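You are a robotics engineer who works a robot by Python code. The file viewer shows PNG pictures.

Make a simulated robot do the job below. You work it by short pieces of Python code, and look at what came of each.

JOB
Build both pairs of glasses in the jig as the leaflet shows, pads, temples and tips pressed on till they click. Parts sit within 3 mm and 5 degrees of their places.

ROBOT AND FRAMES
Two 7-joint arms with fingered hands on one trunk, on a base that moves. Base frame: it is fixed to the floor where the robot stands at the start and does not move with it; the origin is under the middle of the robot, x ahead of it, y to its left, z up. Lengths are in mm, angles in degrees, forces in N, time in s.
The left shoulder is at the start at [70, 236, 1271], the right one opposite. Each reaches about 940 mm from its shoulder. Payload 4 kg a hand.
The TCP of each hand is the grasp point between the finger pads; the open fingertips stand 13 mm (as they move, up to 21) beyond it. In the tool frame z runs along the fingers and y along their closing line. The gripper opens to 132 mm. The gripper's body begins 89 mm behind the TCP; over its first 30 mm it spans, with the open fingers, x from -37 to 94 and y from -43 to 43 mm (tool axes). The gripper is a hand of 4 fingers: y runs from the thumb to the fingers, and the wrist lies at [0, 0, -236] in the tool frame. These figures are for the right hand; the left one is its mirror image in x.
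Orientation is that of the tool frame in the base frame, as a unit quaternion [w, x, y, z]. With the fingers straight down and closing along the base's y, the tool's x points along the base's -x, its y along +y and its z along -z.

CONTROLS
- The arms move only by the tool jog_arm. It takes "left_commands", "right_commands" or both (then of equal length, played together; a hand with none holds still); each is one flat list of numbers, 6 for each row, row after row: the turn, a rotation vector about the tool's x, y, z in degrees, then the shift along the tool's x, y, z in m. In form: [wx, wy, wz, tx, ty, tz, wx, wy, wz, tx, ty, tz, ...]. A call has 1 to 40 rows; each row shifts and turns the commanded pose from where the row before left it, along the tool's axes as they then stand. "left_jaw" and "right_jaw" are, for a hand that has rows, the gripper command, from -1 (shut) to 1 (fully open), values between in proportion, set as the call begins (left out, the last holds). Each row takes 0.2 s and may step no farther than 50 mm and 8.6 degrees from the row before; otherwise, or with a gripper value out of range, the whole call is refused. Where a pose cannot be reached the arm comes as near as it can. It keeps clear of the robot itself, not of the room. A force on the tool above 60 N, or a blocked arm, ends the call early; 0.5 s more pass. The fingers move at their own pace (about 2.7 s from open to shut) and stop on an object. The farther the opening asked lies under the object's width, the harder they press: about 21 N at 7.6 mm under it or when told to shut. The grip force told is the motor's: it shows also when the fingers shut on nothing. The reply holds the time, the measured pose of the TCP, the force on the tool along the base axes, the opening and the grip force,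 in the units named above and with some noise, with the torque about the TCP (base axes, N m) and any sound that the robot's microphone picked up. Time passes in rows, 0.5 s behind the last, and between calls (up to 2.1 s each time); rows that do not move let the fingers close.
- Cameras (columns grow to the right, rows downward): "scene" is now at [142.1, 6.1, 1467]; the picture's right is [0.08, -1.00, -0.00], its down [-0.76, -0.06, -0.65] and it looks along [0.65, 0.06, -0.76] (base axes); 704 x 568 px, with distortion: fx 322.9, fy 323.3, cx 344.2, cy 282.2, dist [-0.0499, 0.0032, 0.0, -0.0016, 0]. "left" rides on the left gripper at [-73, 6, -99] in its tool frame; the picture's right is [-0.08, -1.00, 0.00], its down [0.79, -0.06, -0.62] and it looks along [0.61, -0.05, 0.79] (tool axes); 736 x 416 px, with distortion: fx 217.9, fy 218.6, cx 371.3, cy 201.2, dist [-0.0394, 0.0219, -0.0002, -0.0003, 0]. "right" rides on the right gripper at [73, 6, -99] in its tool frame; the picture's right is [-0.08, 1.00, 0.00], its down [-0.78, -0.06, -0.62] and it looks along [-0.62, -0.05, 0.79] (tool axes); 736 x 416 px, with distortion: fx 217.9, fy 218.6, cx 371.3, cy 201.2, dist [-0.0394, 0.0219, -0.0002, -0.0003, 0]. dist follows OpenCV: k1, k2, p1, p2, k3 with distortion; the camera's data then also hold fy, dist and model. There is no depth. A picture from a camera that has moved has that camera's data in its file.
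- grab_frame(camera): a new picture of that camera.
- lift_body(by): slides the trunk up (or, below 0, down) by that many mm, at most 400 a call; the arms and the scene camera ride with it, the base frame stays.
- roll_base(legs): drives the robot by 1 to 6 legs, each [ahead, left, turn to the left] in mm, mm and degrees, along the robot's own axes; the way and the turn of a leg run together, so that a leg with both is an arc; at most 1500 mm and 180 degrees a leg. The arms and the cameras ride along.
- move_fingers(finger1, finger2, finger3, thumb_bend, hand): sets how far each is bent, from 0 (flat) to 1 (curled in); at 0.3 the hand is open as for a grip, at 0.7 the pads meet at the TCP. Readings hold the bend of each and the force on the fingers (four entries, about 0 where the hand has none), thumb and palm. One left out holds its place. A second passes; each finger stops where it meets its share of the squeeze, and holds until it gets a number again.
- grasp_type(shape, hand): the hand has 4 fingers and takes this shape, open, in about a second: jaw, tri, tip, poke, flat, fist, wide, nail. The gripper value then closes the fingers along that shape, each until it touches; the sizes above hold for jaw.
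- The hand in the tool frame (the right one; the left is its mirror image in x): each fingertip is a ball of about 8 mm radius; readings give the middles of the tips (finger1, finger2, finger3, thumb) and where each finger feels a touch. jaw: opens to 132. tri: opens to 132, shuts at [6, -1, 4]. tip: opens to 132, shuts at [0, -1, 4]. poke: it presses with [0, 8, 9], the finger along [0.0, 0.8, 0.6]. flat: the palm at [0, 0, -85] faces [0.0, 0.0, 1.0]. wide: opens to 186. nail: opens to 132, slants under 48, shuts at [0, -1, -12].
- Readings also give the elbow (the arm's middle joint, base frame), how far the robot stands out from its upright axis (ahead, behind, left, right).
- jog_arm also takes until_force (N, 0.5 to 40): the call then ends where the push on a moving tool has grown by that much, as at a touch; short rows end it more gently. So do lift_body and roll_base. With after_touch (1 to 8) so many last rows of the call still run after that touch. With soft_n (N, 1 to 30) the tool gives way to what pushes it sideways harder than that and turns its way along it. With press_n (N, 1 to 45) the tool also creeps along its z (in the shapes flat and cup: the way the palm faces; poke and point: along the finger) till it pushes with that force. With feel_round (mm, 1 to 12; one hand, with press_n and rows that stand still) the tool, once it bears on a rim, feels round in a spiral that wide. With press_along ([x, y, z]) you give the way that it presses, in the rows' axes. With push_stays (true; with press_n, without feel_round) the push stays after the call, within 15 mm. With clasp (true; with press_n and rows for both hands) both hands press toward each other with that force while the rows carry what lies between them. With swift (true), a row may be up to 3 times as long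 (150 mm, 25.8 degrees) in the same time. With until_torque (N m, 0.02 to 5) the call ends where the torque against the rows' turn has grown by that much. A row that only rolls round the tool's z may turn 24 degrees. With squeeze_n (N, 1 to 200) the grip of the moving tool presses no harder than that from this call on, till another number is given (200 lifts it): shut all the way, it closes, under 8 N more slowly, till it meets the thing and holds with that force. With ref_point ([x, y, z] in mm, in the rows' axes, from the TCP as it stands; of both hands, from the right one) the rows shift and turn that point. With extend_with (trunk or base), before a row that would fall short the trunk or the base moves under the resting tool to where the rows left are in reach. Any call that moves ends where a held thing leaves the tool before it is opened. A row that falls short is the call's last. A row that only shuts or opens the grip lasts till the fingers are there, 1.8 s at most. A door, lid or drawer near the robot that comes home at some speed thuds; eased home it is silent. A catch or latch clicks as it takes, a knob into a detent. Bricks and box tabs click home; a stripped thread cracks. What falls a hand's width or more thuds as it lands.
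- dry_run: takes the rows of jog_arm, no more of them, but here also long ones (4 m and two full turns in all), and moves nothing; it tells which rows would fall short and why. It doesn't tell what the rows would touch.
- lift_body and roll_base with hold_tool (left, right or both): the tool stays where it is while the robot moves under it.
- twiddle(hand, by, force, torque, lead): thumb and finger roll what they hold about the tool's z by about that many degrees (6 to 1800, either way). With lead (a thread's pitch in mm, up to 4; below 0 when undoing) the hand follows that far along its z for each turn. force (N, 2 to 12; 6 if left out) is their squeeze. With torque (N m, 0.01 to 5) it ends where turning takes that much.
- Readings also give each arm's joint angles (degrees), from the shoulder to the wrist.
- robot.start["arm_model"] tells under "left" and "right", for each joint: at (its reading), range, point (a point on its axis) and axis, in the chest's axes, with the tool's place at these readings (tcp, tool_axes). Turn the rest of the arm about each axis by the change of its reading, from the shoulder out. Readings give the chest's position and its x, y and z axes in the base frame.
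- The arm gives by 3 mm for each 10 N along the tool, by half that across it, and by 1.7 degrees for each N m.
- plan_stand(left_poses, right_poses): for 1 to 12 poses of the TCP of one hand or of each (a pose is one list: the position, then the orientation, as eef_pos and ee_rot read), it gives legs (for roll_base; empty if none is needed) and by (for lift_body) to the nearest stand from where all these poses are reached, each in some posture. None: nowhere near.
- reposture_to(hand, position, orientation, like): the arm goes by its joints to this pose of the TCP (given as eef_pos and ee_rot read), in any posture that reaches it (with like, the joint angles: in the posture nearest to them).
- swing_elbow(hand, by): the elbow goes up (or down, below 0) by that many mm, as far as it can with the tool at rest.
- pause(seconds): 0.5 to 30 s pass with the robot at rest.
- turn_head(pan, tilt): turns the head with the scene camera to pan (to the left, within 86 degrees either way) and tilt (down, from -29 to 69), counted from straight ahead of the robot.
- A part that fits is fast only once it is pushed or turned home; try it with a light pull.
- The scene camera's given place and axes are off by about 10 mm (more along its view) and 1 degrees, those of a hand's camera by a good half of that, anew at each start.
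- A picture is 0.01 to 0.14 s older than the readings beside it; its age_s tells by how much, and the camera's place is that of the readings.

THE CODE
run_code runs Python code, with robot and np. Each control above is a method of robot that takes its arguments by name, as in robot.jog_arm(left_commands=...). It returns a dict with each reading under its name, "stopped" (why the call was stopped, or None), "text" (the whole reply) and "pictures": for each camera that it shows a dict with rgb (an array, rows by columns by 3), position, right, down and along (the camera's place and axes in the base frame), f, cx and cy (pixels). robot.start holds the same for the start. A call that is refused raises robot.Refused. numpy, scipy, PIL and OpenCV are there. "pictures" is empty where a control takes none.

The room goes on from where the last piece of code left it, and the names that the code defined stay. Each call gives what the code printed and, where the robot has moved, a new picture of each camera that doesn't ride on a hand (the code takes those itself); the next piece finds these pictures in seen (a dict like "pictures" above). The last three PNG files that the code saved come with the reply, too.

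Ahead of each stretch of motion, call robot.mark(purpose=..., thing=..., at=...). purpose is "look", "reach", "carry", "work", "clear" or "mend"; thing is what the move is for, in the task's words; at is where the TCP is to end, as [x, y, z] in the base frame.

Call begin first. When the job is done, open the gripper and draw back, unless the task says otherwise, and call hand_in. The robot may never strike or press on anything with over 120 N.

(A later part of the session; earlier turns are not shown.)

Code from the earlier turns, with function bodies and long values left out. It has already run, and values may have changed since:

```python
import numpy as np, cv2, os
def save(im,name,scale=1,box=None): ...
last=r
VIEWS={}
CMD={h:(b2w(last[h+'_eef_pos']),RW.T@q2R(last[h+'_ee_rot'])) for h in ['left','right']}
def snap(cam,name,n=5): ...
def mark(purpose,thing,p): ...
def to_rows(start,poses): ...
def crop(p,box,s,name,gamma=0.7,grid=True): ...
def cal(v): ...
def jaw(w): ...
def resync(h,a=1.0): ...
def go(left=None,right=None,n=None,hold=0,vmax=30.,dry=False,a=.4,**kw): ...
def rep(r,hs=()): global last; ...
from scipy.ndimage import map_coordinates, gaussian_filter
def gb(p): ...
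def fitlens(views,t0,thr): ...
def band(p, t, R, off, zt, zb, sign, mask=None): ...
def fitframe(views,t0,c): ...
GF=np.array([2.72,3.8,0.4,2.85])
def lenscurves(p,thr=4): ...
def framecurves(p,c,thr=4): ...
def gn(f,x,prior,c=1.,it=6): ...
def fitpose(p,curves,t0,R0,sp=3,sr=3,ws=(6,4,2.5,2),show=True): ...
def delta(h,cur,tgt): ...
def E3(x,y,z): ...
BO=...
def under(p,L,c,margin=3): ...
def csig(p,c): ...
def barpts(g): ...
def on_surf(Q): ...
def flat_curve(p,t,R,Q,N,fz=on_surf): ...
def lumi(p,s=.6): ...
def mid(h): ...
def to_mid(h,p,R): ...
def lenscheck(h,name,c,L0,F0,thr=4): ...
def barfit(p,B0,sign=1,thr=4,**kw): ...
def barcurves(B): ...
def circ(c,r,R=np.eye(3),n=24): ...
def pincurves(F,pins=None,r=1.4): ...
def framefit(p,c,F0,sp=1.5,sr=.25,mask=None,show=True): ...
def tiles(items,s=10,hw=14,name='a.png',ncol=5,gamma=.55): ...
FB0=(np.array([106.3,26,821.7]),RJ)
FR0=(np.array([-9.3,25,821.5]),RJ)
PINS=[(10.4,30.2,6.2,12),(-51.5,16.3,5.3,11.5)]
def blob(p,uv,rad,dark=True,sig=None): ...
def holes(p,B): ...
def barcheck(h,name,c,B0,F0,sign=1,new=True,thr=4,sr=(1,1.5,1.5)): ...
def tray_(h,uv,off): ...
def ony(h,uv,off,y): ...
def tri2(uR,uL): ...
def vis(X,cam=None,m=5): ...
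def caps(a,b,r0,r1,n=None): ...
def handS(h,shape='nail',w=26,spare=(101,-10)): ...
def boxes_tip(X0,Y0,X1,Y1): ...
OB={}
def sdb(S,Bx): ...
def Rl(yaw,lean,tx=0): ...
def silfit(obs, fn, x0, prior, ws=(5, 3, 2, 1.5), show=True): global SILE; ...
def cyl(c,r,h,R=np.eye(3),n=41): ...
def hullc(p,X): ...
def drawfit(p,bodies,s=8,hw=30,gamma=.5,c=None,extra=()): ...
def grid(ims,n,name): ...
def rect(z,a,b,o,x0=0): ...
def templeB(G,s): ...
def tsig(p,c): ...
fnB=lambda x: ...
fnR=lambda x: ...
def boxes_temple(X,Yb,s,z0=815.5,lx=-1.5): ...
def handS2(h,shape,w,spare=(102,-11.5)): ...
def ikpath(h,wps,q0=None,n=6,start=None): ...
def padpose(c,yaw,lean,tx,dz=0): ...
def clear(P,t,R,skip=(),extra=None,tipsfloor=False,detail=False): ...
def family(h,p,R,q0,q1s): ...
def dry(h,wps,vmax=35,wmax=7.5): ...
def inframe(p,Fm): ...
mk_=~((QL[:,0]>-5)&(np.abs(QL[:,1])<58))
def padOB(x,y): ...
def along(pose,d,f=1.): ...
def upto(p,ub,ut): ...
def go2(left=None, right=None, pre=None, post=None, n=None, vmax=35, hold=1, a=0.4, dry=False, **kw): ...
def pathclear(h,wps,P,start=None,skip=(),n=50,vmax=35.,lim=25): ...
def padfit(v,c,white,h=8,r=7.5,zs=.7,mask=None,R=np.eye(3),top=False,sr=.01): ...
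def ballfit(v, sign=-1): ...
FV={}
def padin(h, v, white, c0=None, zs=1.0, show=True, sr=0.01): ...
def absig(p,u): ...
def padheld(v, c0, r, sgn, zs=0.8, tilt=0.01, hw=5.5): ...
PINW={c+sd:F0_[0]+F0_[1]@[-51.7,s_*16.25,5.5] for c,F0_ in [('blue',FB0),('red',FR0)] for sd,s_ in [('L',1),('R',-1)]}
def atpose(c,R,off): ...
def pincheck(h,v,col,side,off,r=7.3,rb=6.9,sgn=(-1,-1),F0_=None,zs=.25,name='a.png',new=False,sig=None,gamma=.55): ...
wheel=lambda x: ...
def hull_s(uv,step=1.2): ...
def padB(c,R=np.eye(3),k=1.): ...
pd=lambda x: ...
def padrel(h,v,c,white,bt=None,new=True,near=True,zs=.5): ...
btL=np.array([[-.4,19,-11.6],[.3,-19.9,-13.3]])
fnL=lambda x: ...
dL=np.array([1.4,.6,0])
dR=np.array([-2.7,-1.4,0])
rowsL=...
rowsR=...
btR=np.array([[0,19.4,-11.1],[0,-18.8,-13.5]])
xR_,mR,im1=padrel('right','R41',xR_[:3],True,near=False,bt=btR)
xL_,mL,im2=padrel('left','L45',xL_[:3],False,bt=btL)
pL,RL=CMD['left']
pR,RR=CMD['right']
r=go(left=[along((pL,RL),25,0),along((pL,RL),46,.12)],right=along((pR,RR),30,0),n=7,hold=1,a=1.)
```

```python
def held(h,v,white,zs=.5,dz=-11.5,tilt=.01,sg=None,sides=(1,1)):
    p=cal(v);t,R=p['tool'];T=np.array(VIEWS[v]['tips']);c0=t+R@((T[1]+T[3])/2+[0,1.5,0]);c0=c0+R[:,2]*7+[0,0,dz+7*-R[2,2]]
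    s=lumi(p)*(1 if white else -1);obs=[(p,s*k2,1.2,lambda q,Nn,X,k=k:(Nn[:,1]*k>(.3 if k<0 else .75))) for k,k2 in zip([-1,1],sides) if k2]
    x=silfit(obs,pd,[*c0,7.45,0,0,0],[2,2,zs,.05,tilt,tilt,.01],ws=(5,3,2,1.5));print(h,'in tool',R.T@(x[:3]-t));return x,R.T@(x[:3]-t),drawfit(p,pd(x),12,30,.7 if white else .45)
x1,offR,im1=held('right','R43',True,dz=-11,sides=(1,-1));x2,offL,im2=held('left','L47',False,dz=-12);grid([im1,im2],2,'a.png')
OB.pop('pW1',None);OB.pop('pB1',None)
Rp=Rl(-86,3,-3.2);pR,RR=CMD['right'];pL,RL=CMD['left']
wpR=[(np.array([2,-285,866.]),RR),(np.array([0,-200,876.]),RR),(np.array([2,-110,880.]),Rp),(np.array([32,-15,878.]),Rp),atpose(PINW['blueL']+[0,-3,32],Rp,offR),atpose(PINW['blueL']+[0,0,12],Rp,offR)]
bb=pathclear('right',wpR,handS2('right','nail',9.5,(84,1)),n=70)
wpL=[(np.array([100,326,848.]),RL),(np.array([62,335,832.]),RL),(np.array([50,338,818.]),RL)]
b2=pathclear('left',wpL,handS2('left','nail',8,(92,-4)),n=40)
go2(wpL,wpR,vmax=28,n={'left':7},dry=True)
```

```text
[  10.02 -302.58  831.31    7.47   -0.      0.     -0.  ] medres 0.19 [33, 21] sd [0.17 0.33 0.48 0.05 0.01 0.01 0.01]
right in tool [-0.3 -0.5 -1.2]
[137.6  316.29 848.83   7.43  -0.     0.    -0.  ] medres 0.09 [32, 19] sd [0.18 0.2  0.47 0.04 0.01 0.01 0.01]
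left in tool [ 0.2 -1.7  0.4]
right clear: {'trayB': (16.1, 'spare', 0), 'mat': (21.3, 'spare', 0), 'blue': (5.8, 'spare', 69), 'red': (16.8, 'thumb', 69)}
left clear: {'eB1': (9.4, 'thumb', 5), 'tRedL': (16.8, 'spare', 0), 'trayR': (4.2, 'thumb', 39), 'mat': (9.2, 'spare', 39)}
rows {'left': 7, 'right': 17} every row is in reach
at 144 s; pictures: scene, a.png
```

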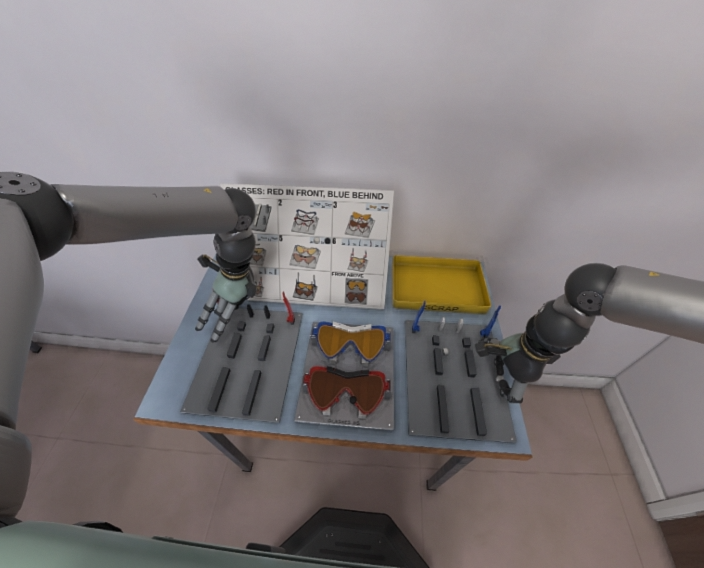

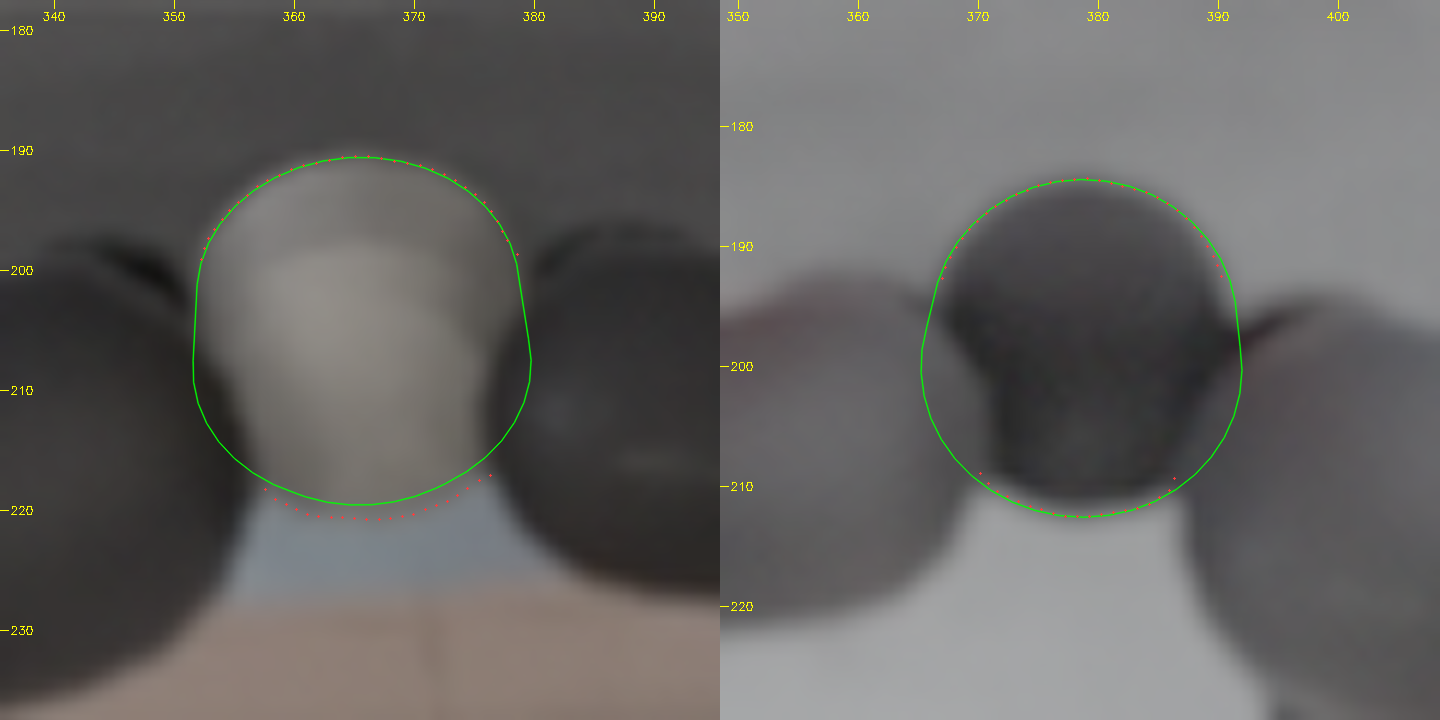

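```python
for sp in [(84,1),(78,3.5),(91,-3)]:
    S_={'s':handS2('right','nail',9.5,sp)['spare']}
    for k in ['blueL','blueR']:
        print(sp,k,[(yaw,tx,clear(S_,*atpose(PINW[k]+[0,0,1.5],Rl(yaw,3,tx),offR))[0]) for yaw in [-104,-98,-92,-86,-80] for tx in [-3.2,-6]])
```

```text
(84, 1) blueL [(-104, -3.2, -2.9), (-104, -6, -0.9), (-98, -3.2, 1.7), (-98, -6, 3.9), (-92, -3.2, 2.4), (-92, -6, 3.7), (-86, -3.2, -1.2), (-86, -6, 0.2), (-80, -3.2, -3.1), (-80, -6, -1.1)]
(84, 1) blueR [(-104, -3.2, -4.5), (-104, -6, -2.0), (-98, -3.2, -3.5), (-98, -6, -2.5), (-92, -3.2, -1.4), (-92, -6, 0.1), (-86, -3.2, 2.1), (-86, -6, 3.5), (-80, -3.2, 2.3), (-80, -6, 4.2)]
(78, 3.5) blueL [(-104, -3.2, -6.9), (-104, -6, -4.9), (-98, -3.2, -2.6), (-98, -6, -0.4), (-92, -3.2, -2.6), (-92, -6, -1.1), (-86, -3.2, -6.1), (-86, -6, -4.6), (-80, -3.2, -6.5), (-80, -6, -4.5)]
(78, 3.5) blueR [(-104, -3.2, -7.4), (-104, -6, -6.6), (-98, -3.2, -7.6), (-98, -6, -7.2), (-92, -3.2, -5.4), (-92, -6, -4.8), (-86, -3.2, -2.4), (-86, -6, -1.6), (-80, -3.2, -2.4), (-80, -6, -1.1)]
(91, -3) blueL [(-104, -3.2, 2.1), (-104, -6, 4.9), (-98, -3.2, 7.2), (-98, -6, 9.2), (-92, -3.2, 8.1), (-92, -6, 9.8), (-86, -3.2, 4.6), (-86, -6, 6.2), (-80, -3.2, 2.7), (-80, -6, 4.5)]
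(91, -3) blueR [(-104, -3.2, 0.8), (-104, -6, 2.7), (-98, -3.2, 1.7), (-98, -6, 3.6), (-92, -3.2, 3.9), (-92, -6, 5.8), (-86, -3.2, 7.5), (-86, -6, 9.2), (-80, -3.2, 7.6), (-80, -6, 10.1)]
at 144 s; pictures: none, as the robot has not moved
```

```python
Rp=Rl(-95,3,-3.6)
wpR=[(np.array([2,-285,866.]),RR),(np.array([0,-200,876.]),RR),(np.array([2,-110,880.]),Rl(-91,3,-3.4)),(np.array([32,-15,878.]),Rp),atpose(PINW['blueL']+[0,-3,32],Rp,offR),atpose(PINW['blueL']+[0,0,12],Rp,offR)]
bb=pathclear('right',wpR,handS2('right','nail',9.5,(80,3)),n=70)
wpL=[(np.array([100,328,848.]),RL),(np.array([62,340,833.]),RL),(np.array([50,343,820.]),RL)]
b2=pathclear('left',wpL,handS2('left','nail',8,(92,-4)),n=40)
mark('carry','white nose pad',wpR[-1][0])
r=go2(wpL,wpR,vmax=28,n={'left':7},hold=2)
for h in ['left','right']: print(r[h+'_bend'],r.get(h+'_touch'))
snap('left','L48');snap('right','R44')
save(np.hstack([crop(VIEWS['R44'],(325,165,415,255),9,None,gamma=.7),crop(VIEWS['L48'],(330,160,420,250),9,None,gamma=.45)]),'a.png');crop(VIEWS['R44'],(0,0,736,416),2,'b.png',gamma=.6)
```

```text
right clear: {'trayB': (13.6, 'spare', 0), 'mat': (19.1, 'spare', 0), 'blue': (6.9, 'spare', 69), 'red': (14.8, 'thumb', 69)}
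left clear: {'eB1': (9.8, 'thumb', 5), 'tRedL': (16.8, 'spare', 0), 'trayR': (9.2, 'thumb', 39), 'mat': (11.2, 'spare', 39)}
rows {'left': 7, 'right': 17} right hand would fall short: row 11 (row 11: joint 5, 7 at its end (1 is at the shoulder); short by 9.0 mm and 1.0 degrees; another posture of the arm reaches the last pose; with extend_with the robot looks for a place from which the rows are in reach)
Traceback (most recent call last):
  File "code146", line 8, in <module>
    for h in ['left','right']: print(r[h+'_bend'],r.get(h+'_touch'))
                                     ~^^^^^^^^^^^
TypeError: 'NoneType' object is not subscriptable
at 144 s; pictures: scene
```

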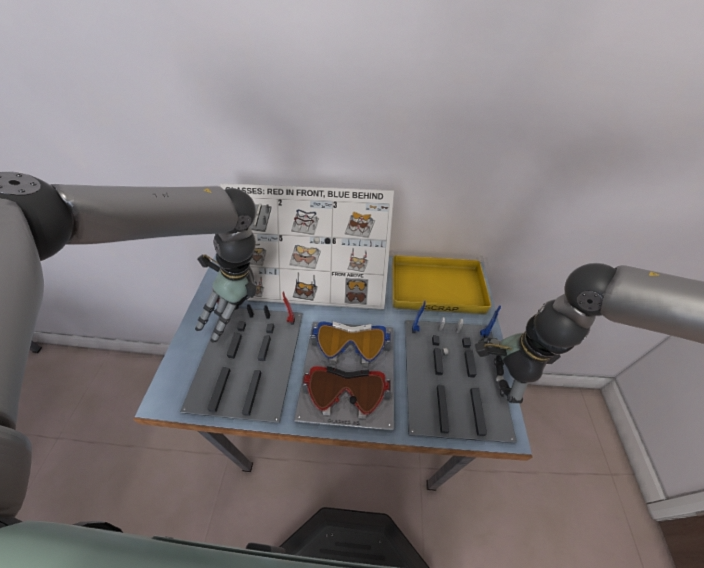

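```python
Rp=Rl(-83,3,-3.6)
wpR=[(np.array([2,-285,866.]),RR),(np.array([0,-200,876.]),RR),(np.array([2,-110,880.]),Rl(-86,3,-3.4)),(np.array([32,-30,878.]),Rp),atpose(PINW['blueR']+[0,-2,34],Rp,offR),atpose(PINW['blueR']+[0,0,12],Rp,offR)]
bb=pathclear('right',wpR,handS2('right','nail',9.5,(80,3)),n=70)
if min(v[0] for v in bb.values())>4:
    mark('carry','white nose pad',wpR[-1][0])
    r=go2(wpL,wpR,vmax=28,n={'left':7},hold=2)
    for h in ['left','right']: print(r[h+'_bend'],r.get(h+'_touch'))
    snap('left','L48');snap('right','R44')
    save(np.hstack([crop(VIEWS['R44'],(325,165,415,255),9,None,gamma=.7),crop(VIEWS['L48'],(330,160,420,250),9,None,gamma=.45)]),'a.png');crop(VIEWS['R44'],(0,0,736,416),2,'b.png',gamma=.6)
```

```text
right clear: {'trayB': (13.5, 'spare', 0), 'mat': (18.9, 'spare', 0), 'blue': (6.6, 'spare', 69), 'red': (14.8, 'thumb', 69)}
rows {'left': 7, 'right': 16} every row is in reach
t 148.7 stopped None
  err [-0.4 -0.8  0.1] [-0.  -0.2  0.1]
  left [ 49.6 342.2 820.1] [ 65.8  -4.5 -15. ] F [-0.4 -0.6  0. ] w 8.1 g 3.0 ff [0.1, 2.2, 0.0, 0.0, 2.2, 0.1] q [  94.   44. -125.   98.  -69.  -12.  -60.]
    tips [  0.3  10.8 -11.1   0.  -15.7 -13.3] W [ 39.2 343.4 831.6  63.3 332.3 831.7] spare [94.5 -4.4 94.4 -5.8]
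  err [ 2.1  0.  -0.1] [-0.1 -0.3 -0.1]
  right [ 57.3   9.9 837.9] [-83.1  -3.9   2.9] F [0.1 0.  0. ] w 8.1 g 5.9 ff [0.0, 4.9, 0.0, 0.0, 4.9, 0.0] q [  86.    7. -108.   86.  -68.   -5.  162.]
    tips [ -0.4  12.  -10.4   0.4 -15.5 -13.3] W [ 68.5  10.4 849.1  41.    7.7 850.1] spare [78.3  3.3 77.7  3.2]
[0.09, 0.73, 0.09, 0.9] [None, [-1.2, 4.6, -6.1], None, [-0.2, -8.6, -4.9]]
[0.26, 0.73, 0.26, 0.9] [None, [0.1, 6.8, -8.8], None, [0.7, -8.6, -7.5]]
at 149 s; pictures: scene, a.png, b.png
```

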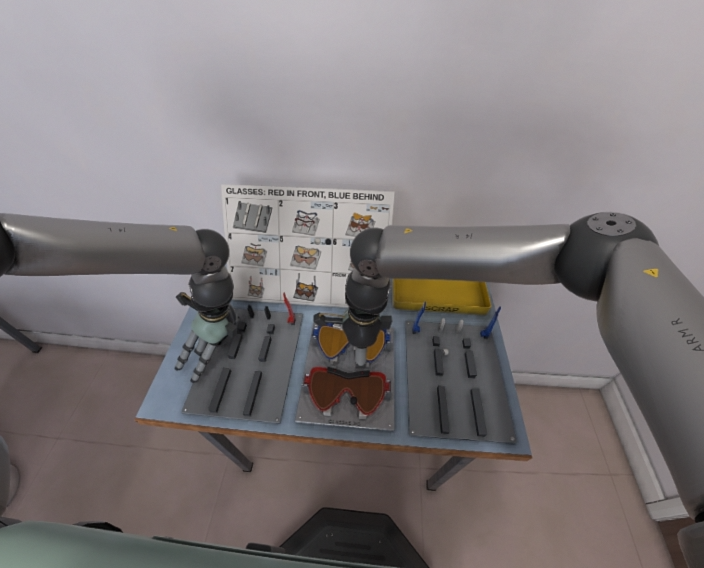

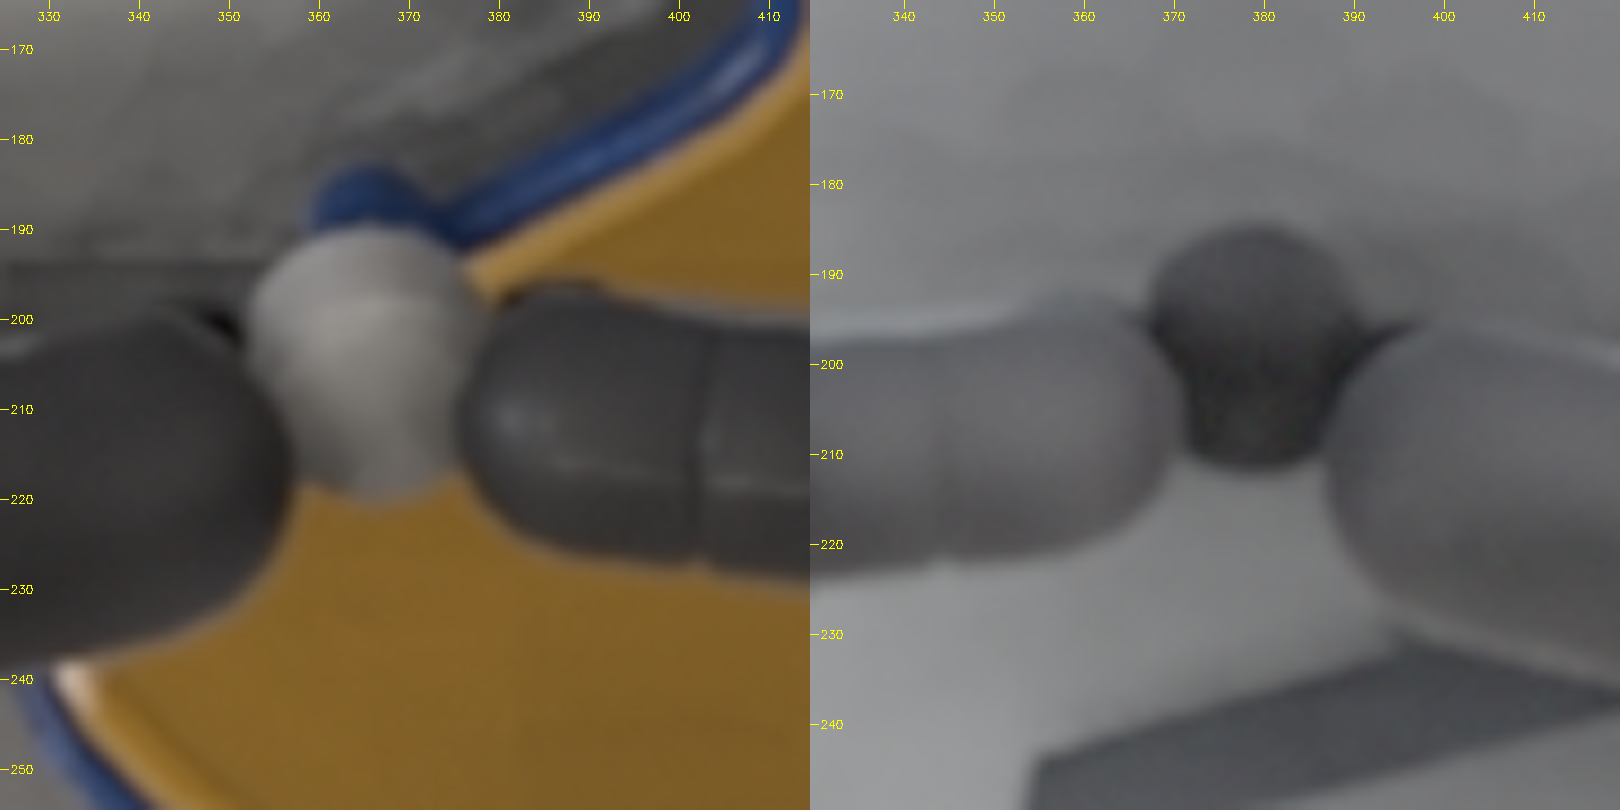

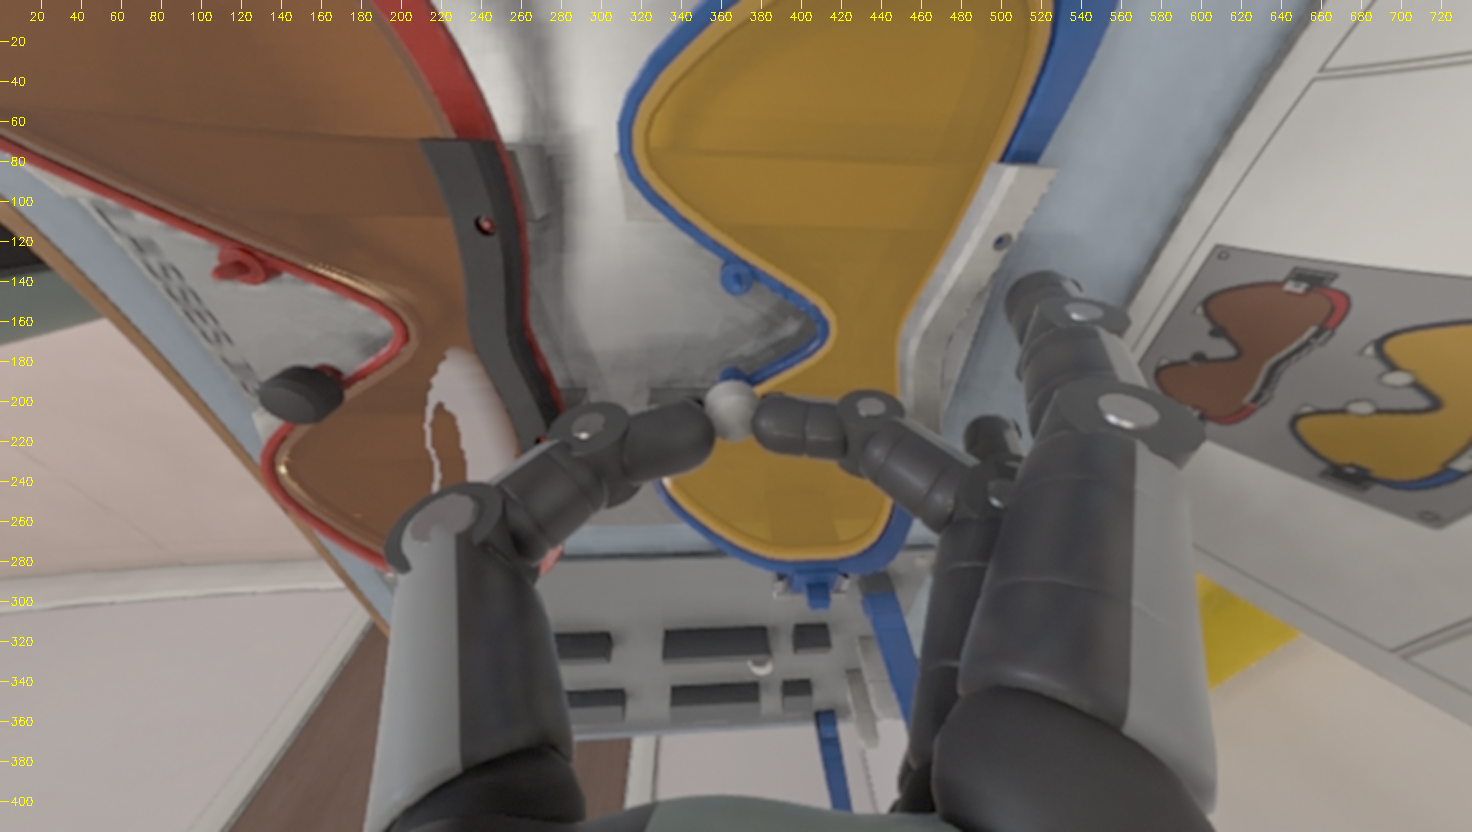

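```python
def pincheck(h,v,col,side,off,white,zs=.01,name='a.png',new=False,sig=None,gamma=.6,F0_=None):
    if new: snap(h,v)
    p=cal(v);t,R=p['tool'];Fm=framefit(p,col,F0_ or {'red':FR0,'blue':FB0}[col],mask=mk_,sr=.4)
    pin=Fm[0]+Fm[1]@[-51.7,side*16.25,5.5];im=p['rgb'].astype(float)
    if white: obs=[(p,lumi(p),1.2,lambda q,Nn,X:Nn[:,1]<-.3),(p,gaussian_filter(im[...,2],.6),1.2,lambda q,Nn,X:Nn[:,1]>.75)]
    else: obs=[(p,-gaussian_filter(im[...,0],.6),1.2,lambda q,Nn,X:(Nn[:,1]<-.3)|(Nn[:,1]>.75))]
    x=silfit(obs,pd,[*(t+R@off),7.45,0,0,0],[2,2,zs,.12,.01,.01,.01],ws=(4,3,2,1.5))
    with np.printoptions(precision=2): print('pad-pin',x[:3]-pin,'in tool',R.T@(x[:3]-t),'touch',last.get(h+'_touch'))
    save(drawfit(p,pd(x),11,42,gamma,c=(x[:3]+pin)/2+[0,0,0],extra=pincurves(Fm,PINS[1:],1.7)+[circ(Fm[0]+Fm[1]@[-51.7,s_*16.25,5.5],4.2) for s_ in [1,-1]]+[band(p,*Fm,BO,GF[3],-GF[2],1)[2]]),name)
    return x[:3]-pin,R.T@(x[:3]-t),Fm
dp,o_,Fm=pincheck('right','R44','blue',-1,np.array([-.2,-.5,-1.2]),True)
p=cal('R44');tiles([(p,Fm[0]+Fm[1]@[-51.7,16.25,7],pincurves(Fm,PINS[1:],1.7)+[circ(Fm[0]+Fm[1]@[-51.7,16.25,5.5],4.2)])],s=20,hw=14,ncol=1,name='b.png')
```

```text
[109.15  24.65 821.91] [-0.07 -0.02  0.14] medres 0.12 [69] sd [0.12 0.16 0.2  0.15 0.37 0.13]
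[ 56.93  10.01 839.08   7.47   0.     0.     0.  ] medres 0.13 [27, 10] sd [0.22 0.18 0.01 0.11 0.01 0.01 0.01]
pad-pin [-0.56  1.72 11.66] in tool [ 0.18 -0.24 -1.16] touch [None, [0.1, 6.8, -8.8], None, [0.7, -8.6, -7.5]]
at 149 s; pictures: a.png, b.png
```

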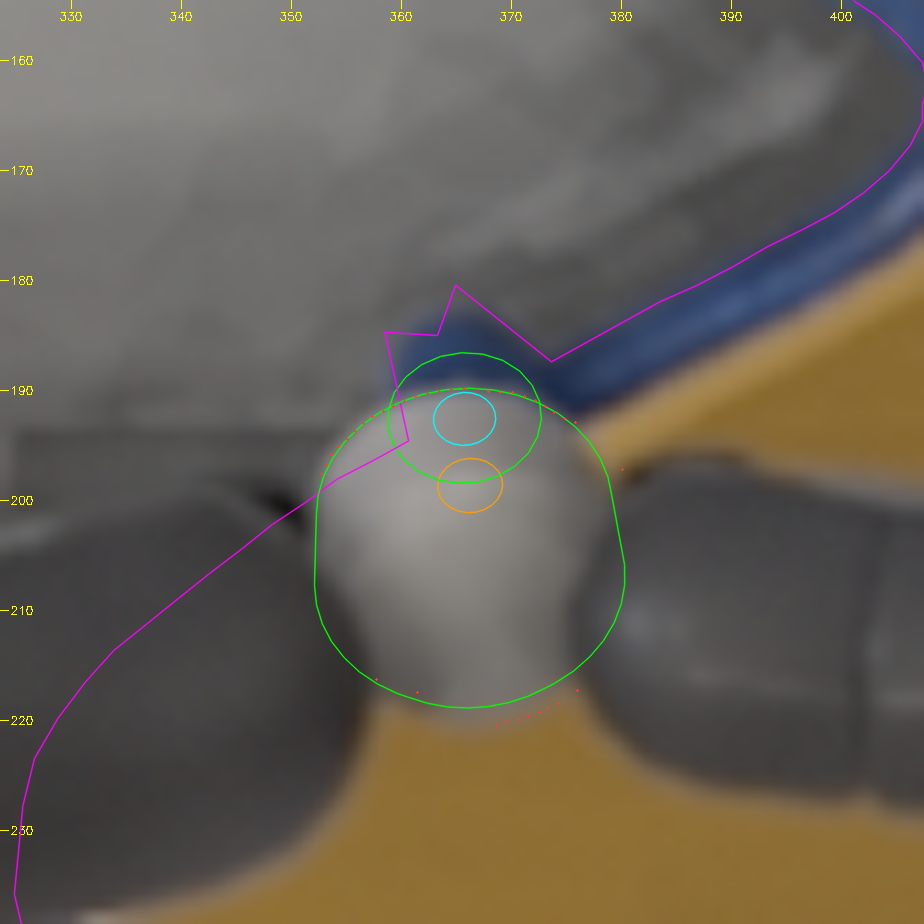

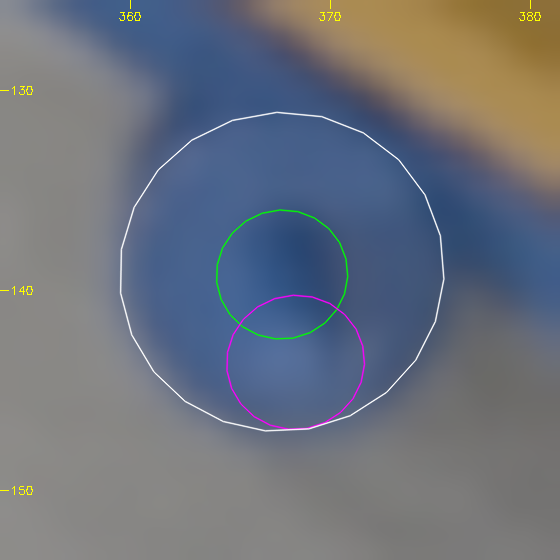

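```python
p,R=CMD['right']
mark('work','white nose pad',p+[.55,-1.6,-10])
r=go(right=(p+[.5,-1.5,-3],R),n=3,hold=1,a=0,squeeze_n=4)
dp,o_,Fm=pincheck('right','R45','blue',-1,np.array([0,-.3,-1.0]),True,new=True)
```

```text
t 150.0 stopped None
  err [-1.1 -1.  -0.2] [-0.  -0.1 -0.1]
  right [ 55.4   7.4 834.7] [-83.1  -3.9   2.9] F [ 0.1 -0.3 -0.3] M [ 0.  0. 10.] w 7.8 g 3.9 ff [0.0, 3.5, 0.0, 0.0, 3.4, 0.0] q [  86.    8. -108.   86.  -67.   -6.  161.]
    tips [ -0.4  12.  -10.4   0.4 -15.5 -13.3] W [ 66.7   7.9 845.9  39.2   5.2 847. ] spare [85.1 -0.2 84.6  0.1]
[107.52  24.52 821.73] [-0.08  0.03  0.19] medres 0.13 [66] sd [0.12 0.17 0.2  0.15 0.37 0.13]
[ 55.     7.66 835.7    7.49  -0.    -0.    -0.  ] medres 0.15 [27, 14] sd [0.22 0.19 0.01 0.11 0.01 0.01 0.01]
pad-pin [-0.87 -0.45  8.43] in tool [ 0.33 -0.3  -0.98] touch [None, [-0.8, 5.6, -8.8], None, [0.3, -8.1, -8.0]]
at 150 s; pictures: scene, a.png
```

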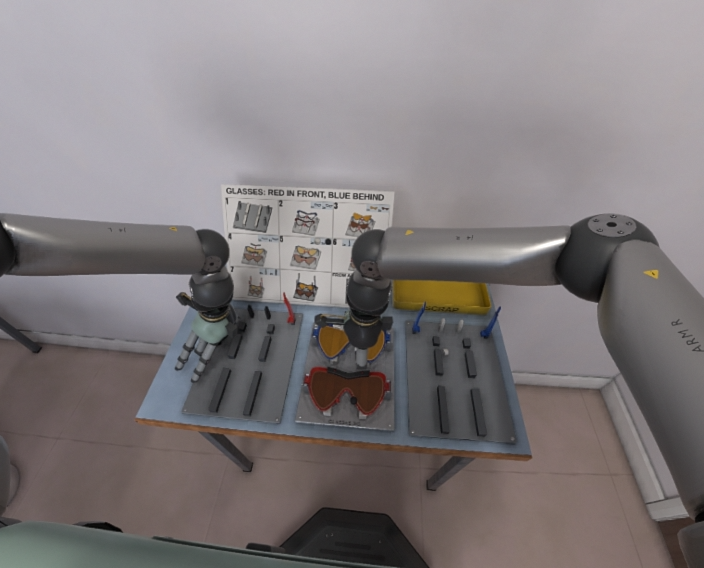

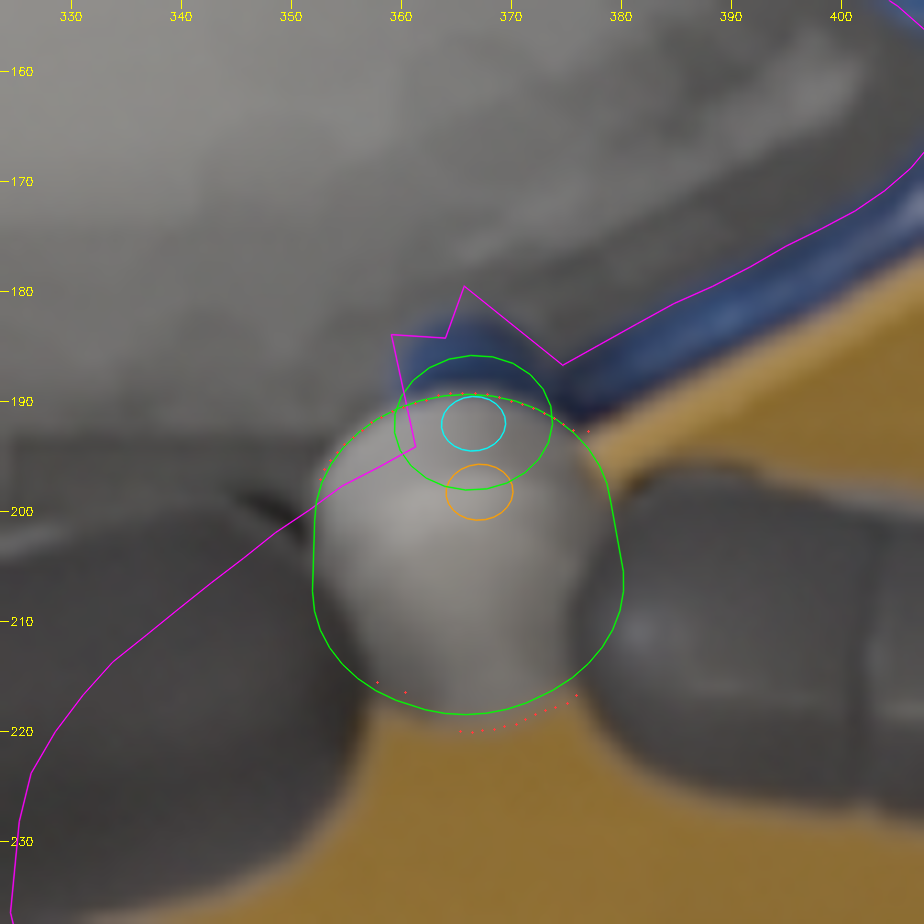

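```python
p,R=CMD['right']
r=go(right=[(p+[.7,.3,-1.0],R),(p+[.7,.3,-10],R)],n=10,hold=1,until_force=4,a=0)
dp,o_,Fm=pincheck('right','R46','blue',-1,np.array([0,-.3,-1.0]),True,new=True)
```

```text
t 152.4 stopped stopped in row 10 (right hand): the force on the tool changed by as much as was asked; the commanded pose now lies on the row's line, as far along as the tool got
  >> heard: snap
  right [ 56.2   8.6 828.8] [-83.1  -3.9   2.9] F [-0.3  0.3  1.5] M [ 3.6 -9.3 10. ] w 7.9 g 3.7 ff [0.0, 4.5, 0.0, 0.0, 4.2, 0.0] q [  86.    7. -108.   85.  -67.   -6.  161.]
    tips [ -0.4  12.  -10.4   0.4 -15.5 -13.3] W [ 67.5   9.  839.9  40.    6.4 841. ] spare [85.1 -0.2 86.1  0.2]
[107.34  24.98 822.07] [-0.03 -0.01  0.14] medres 0.12 [68] sd [0.11 0.15 0.2  0.14 0.36 0.12]
[ 55.8    8.36 829.76   7.56  -0.    -0.     0.  ] medres 0.38 [32, 21] sd [0.19 0.18 0.01 0.1  0.01 0.01 0.01]
pad-pin [ 0.12 -0.24  2.19] in tool [-0.13 -0.39 -1.01] touch [None, [0.3, 6.0, -7.3], None, [-0.3, -8.6, -7.9]]
at 152 s; pictures: scene, a.png
```

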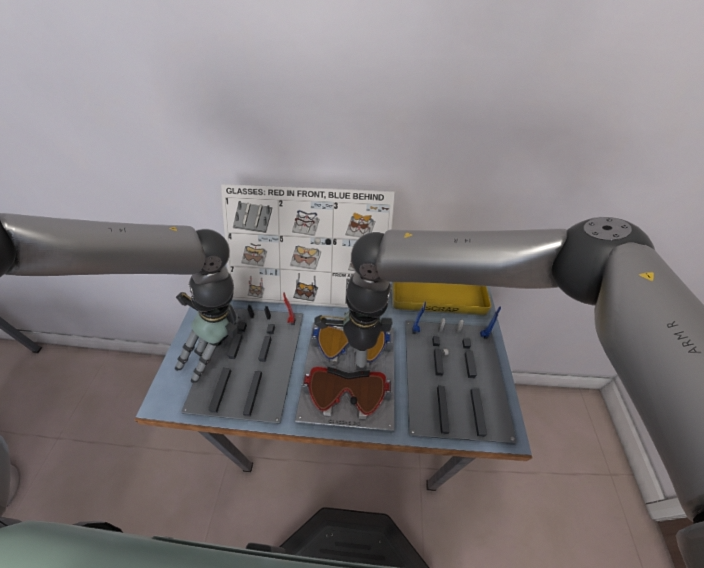

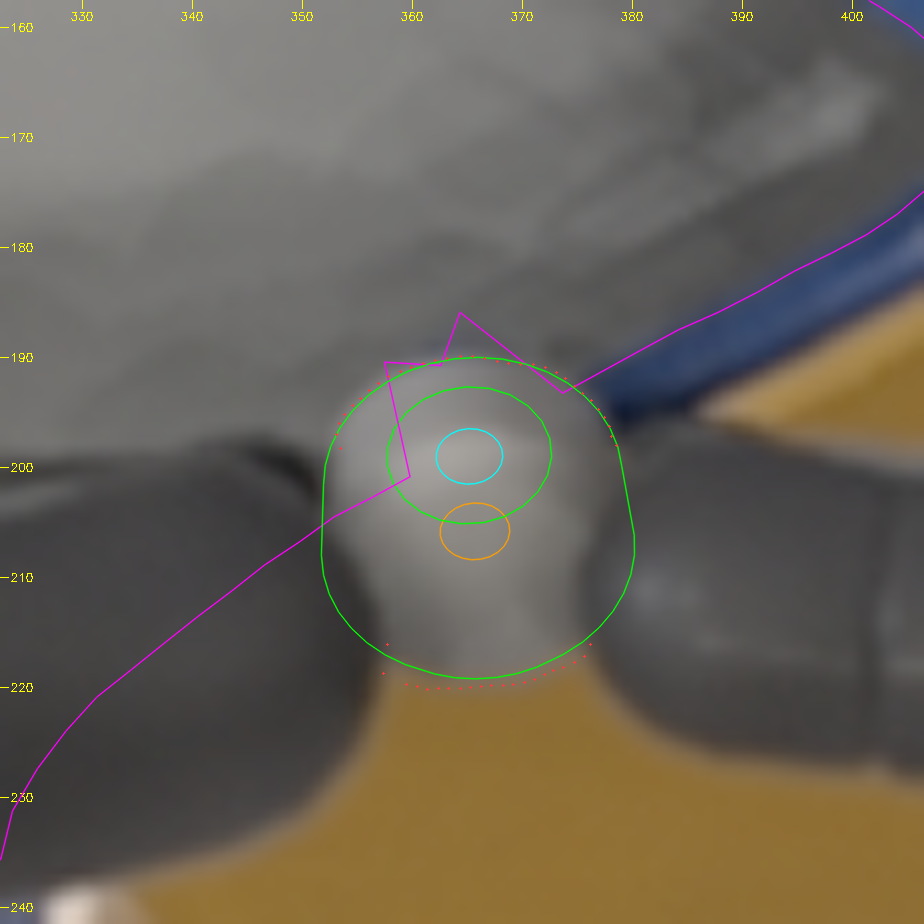

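```python
for v,c,F0_ in [('L41','red',FR0),('L42','red',FR0),('R44','red',FR0),('R46','red',FR0)]:
    p=cal(v);FV[v+c]=inframe(p,framefit(p,c,F0_,mask=mk_,sr=.4,show=True))
p=cal('L41');FV['L41blue']=inframe(p,framefit(p,'blue',FB0,mask=mk_,sr=.4))
it=[(FV[v],np.array([-51.7,s_*16.25,7]),[circ([-51.7,s_*16.25,5.5],4.2),circ([-51.7,s_*16.25,7.3],4.2),circ([-51.7,s_*16.25,12],.8)]) for v,s_ in [('L41red',1),('L42red',1),('R44red',1),('L41red',-1),('L41blue',1),('L41blue',-1),('R44red',-1),('R46red',-1)]]
tiles(it,s=11,hw=21,ncol=4,name='a.png',gamma=.55)
tiles([(a,b,[]) for a,b,c in it],s=11,hw=21,ncol=4,name='b.png',gamma=.55)
```

```text
[-10.63  23.74 823.17] [ 0.08 -0.04  0.29] medres 0.15 [88] sd [0.13 0.14 0.13 0.11 0.23 0.13]
[-10.4   23.86 822.36] [ 0.15 -0.07  0.  ] medres 0.19 [84] sd [0.14 0.17 0.13 0.12 0.23 0.13]
[ -8.17  24.88 822.1 ] [-0.15  0.05  0.12] medres 0.18 [53] sd [0.35 0.42 0.59 0.25 0.28 0.24]
[ -9.58  25.07 822.42] [-0.03  0.16  0.09] medres 0.16 [51] sd [0.34 0.4  0.55 0.24 0.28 0.24]
[106.18  24.54 823.07] [0.1  0.03 0.21] medres 0.12 [37] sd [1.04 0.51 0.62 0.27 0.34 0.32]
at 152 s; pictures: a.png, b.png
```

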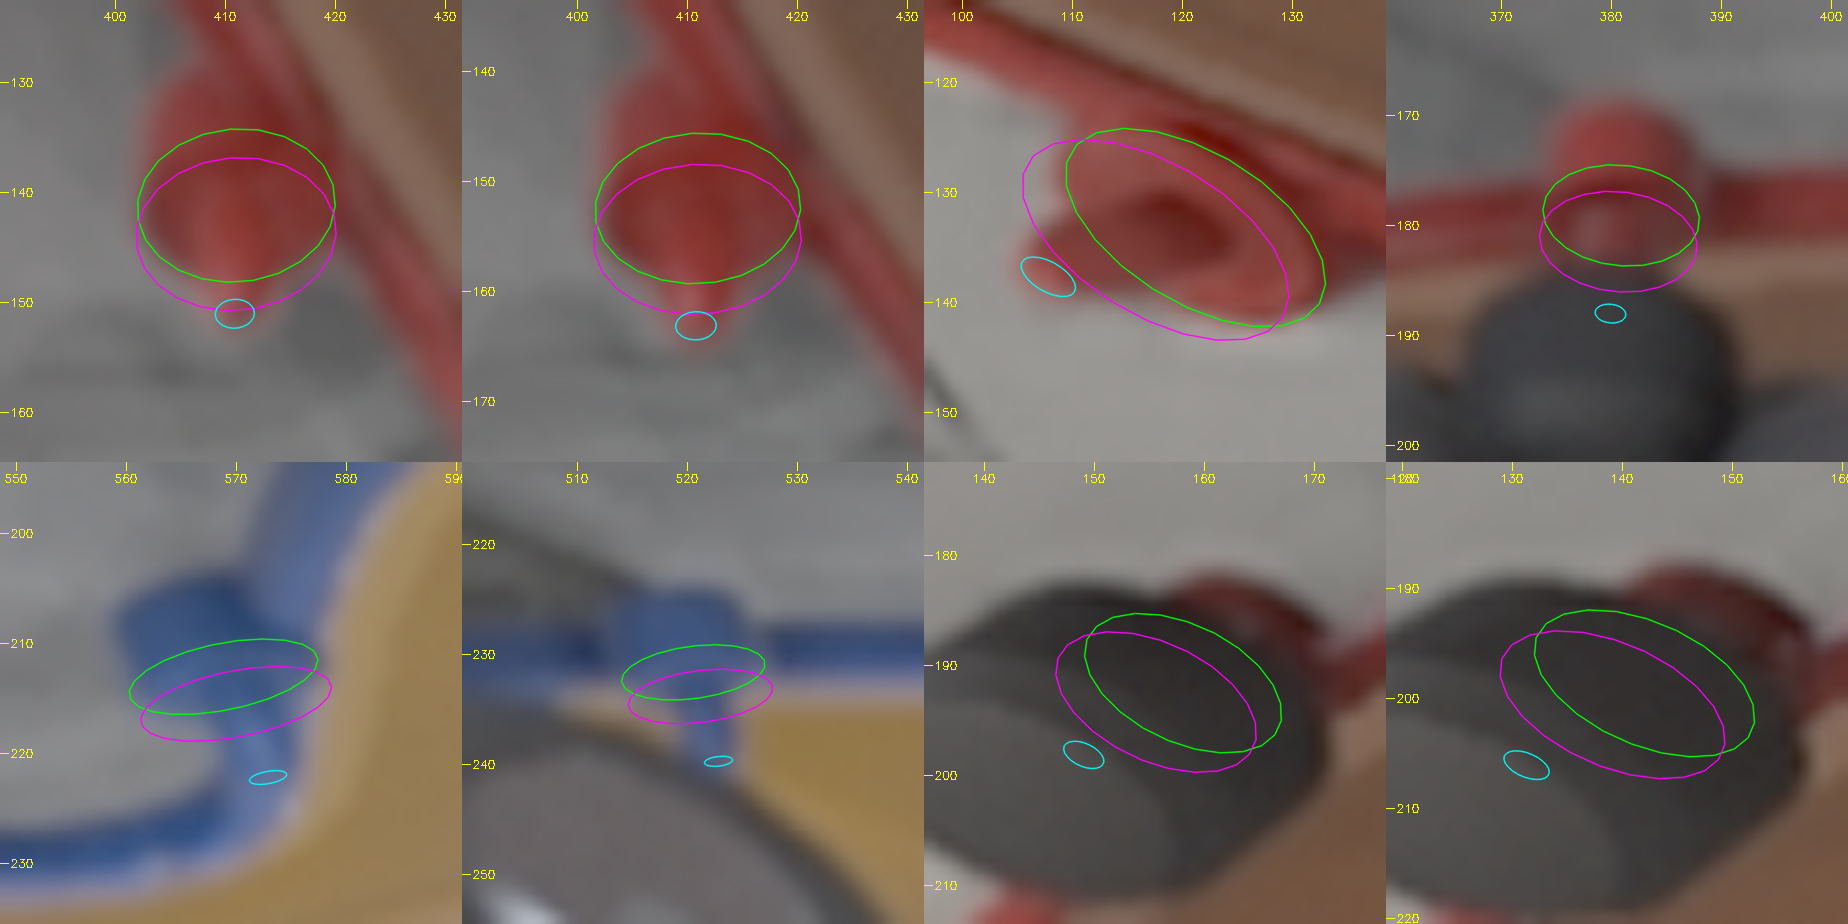

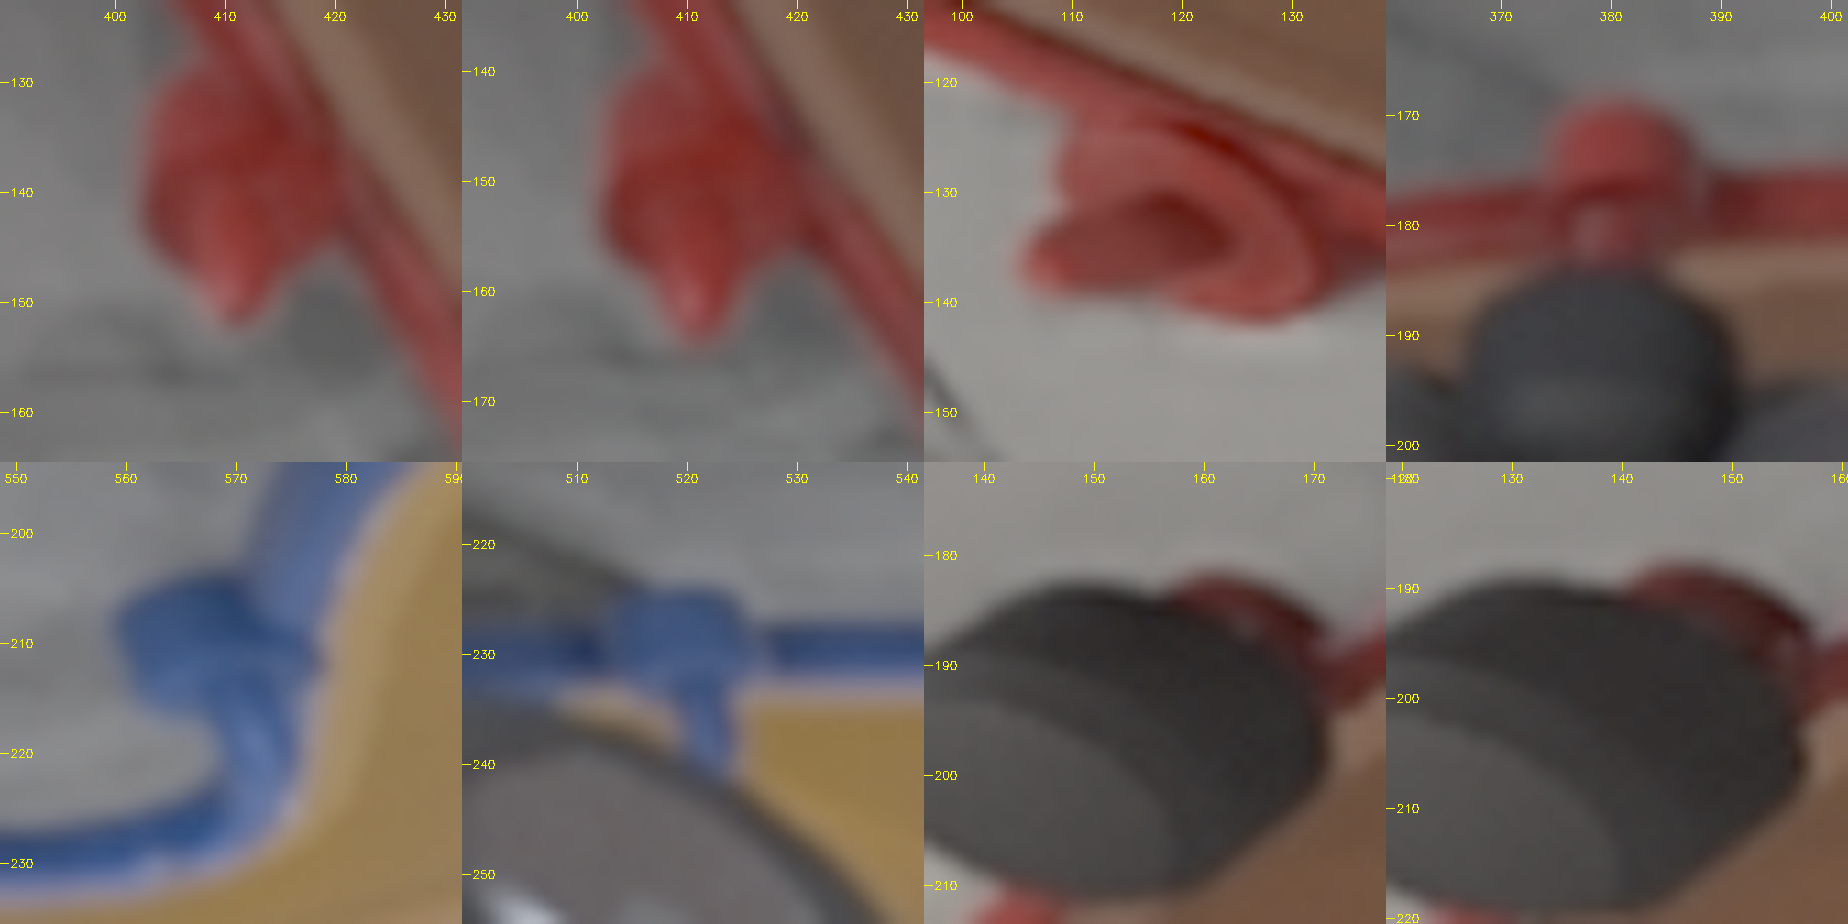

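```python
def prof(c,g): return np.vstack([circ(np.array(c)+[0,0,z],r_,n=41)[:-1] for r_,z in [(g[0],0),(g[1],g[2]),(g[3],g[4])]])
ob=[(cal(v),-lumi(cal(v)),1.5,None) for v in ['L3','L6','L15','L27']]
xs=silfit(ob,lambda x:[prof(x[:3],x[3:])],[136.6,317.3,805.5,7.3,7.3,6.5,6,8.3],[2,2,.3,1,1,1.5,1,1.5])
ob=[(FV[v],-gaussian_filter(FV[v]['rgb'][...,0].astype(float),.6),1.5,None) for v in ['R44red','R46red']]
x=silfit(ob,lambda x:[prof(x[:3],x[3:])],[-51.7,-16.25,7,*xs[3:]],[.2,.2,2,.3,.3,.7,.5,.7])
grid([drawfit(FV[v],[prof(x[:3],x[3:])],12,32,.45,extra=[circ([-51.7,-16.25,5.5],4.2),circ([-51.7,-16.25,5.5],7.3)]) for v in ['R44red','R46red']],2,'a.png')
```

```text
[136.58 317.21 805.7    7.13   7.4    7.22   6.18   8.87] medres 0.27 [110, 90, 78, 97] sd [0.13 0.06 0.17 0.1  0.08 0.28 0.51 0.47]
[-51.6  -16.4    6.99   7.21   7.39   6.99   6.14   8.86] medres 0.1 [91, 100] sd [0.17 0.11 0.22 0.1  0.1  0.31 0.28 0.28]
at 152 s; pictures: a.png
```

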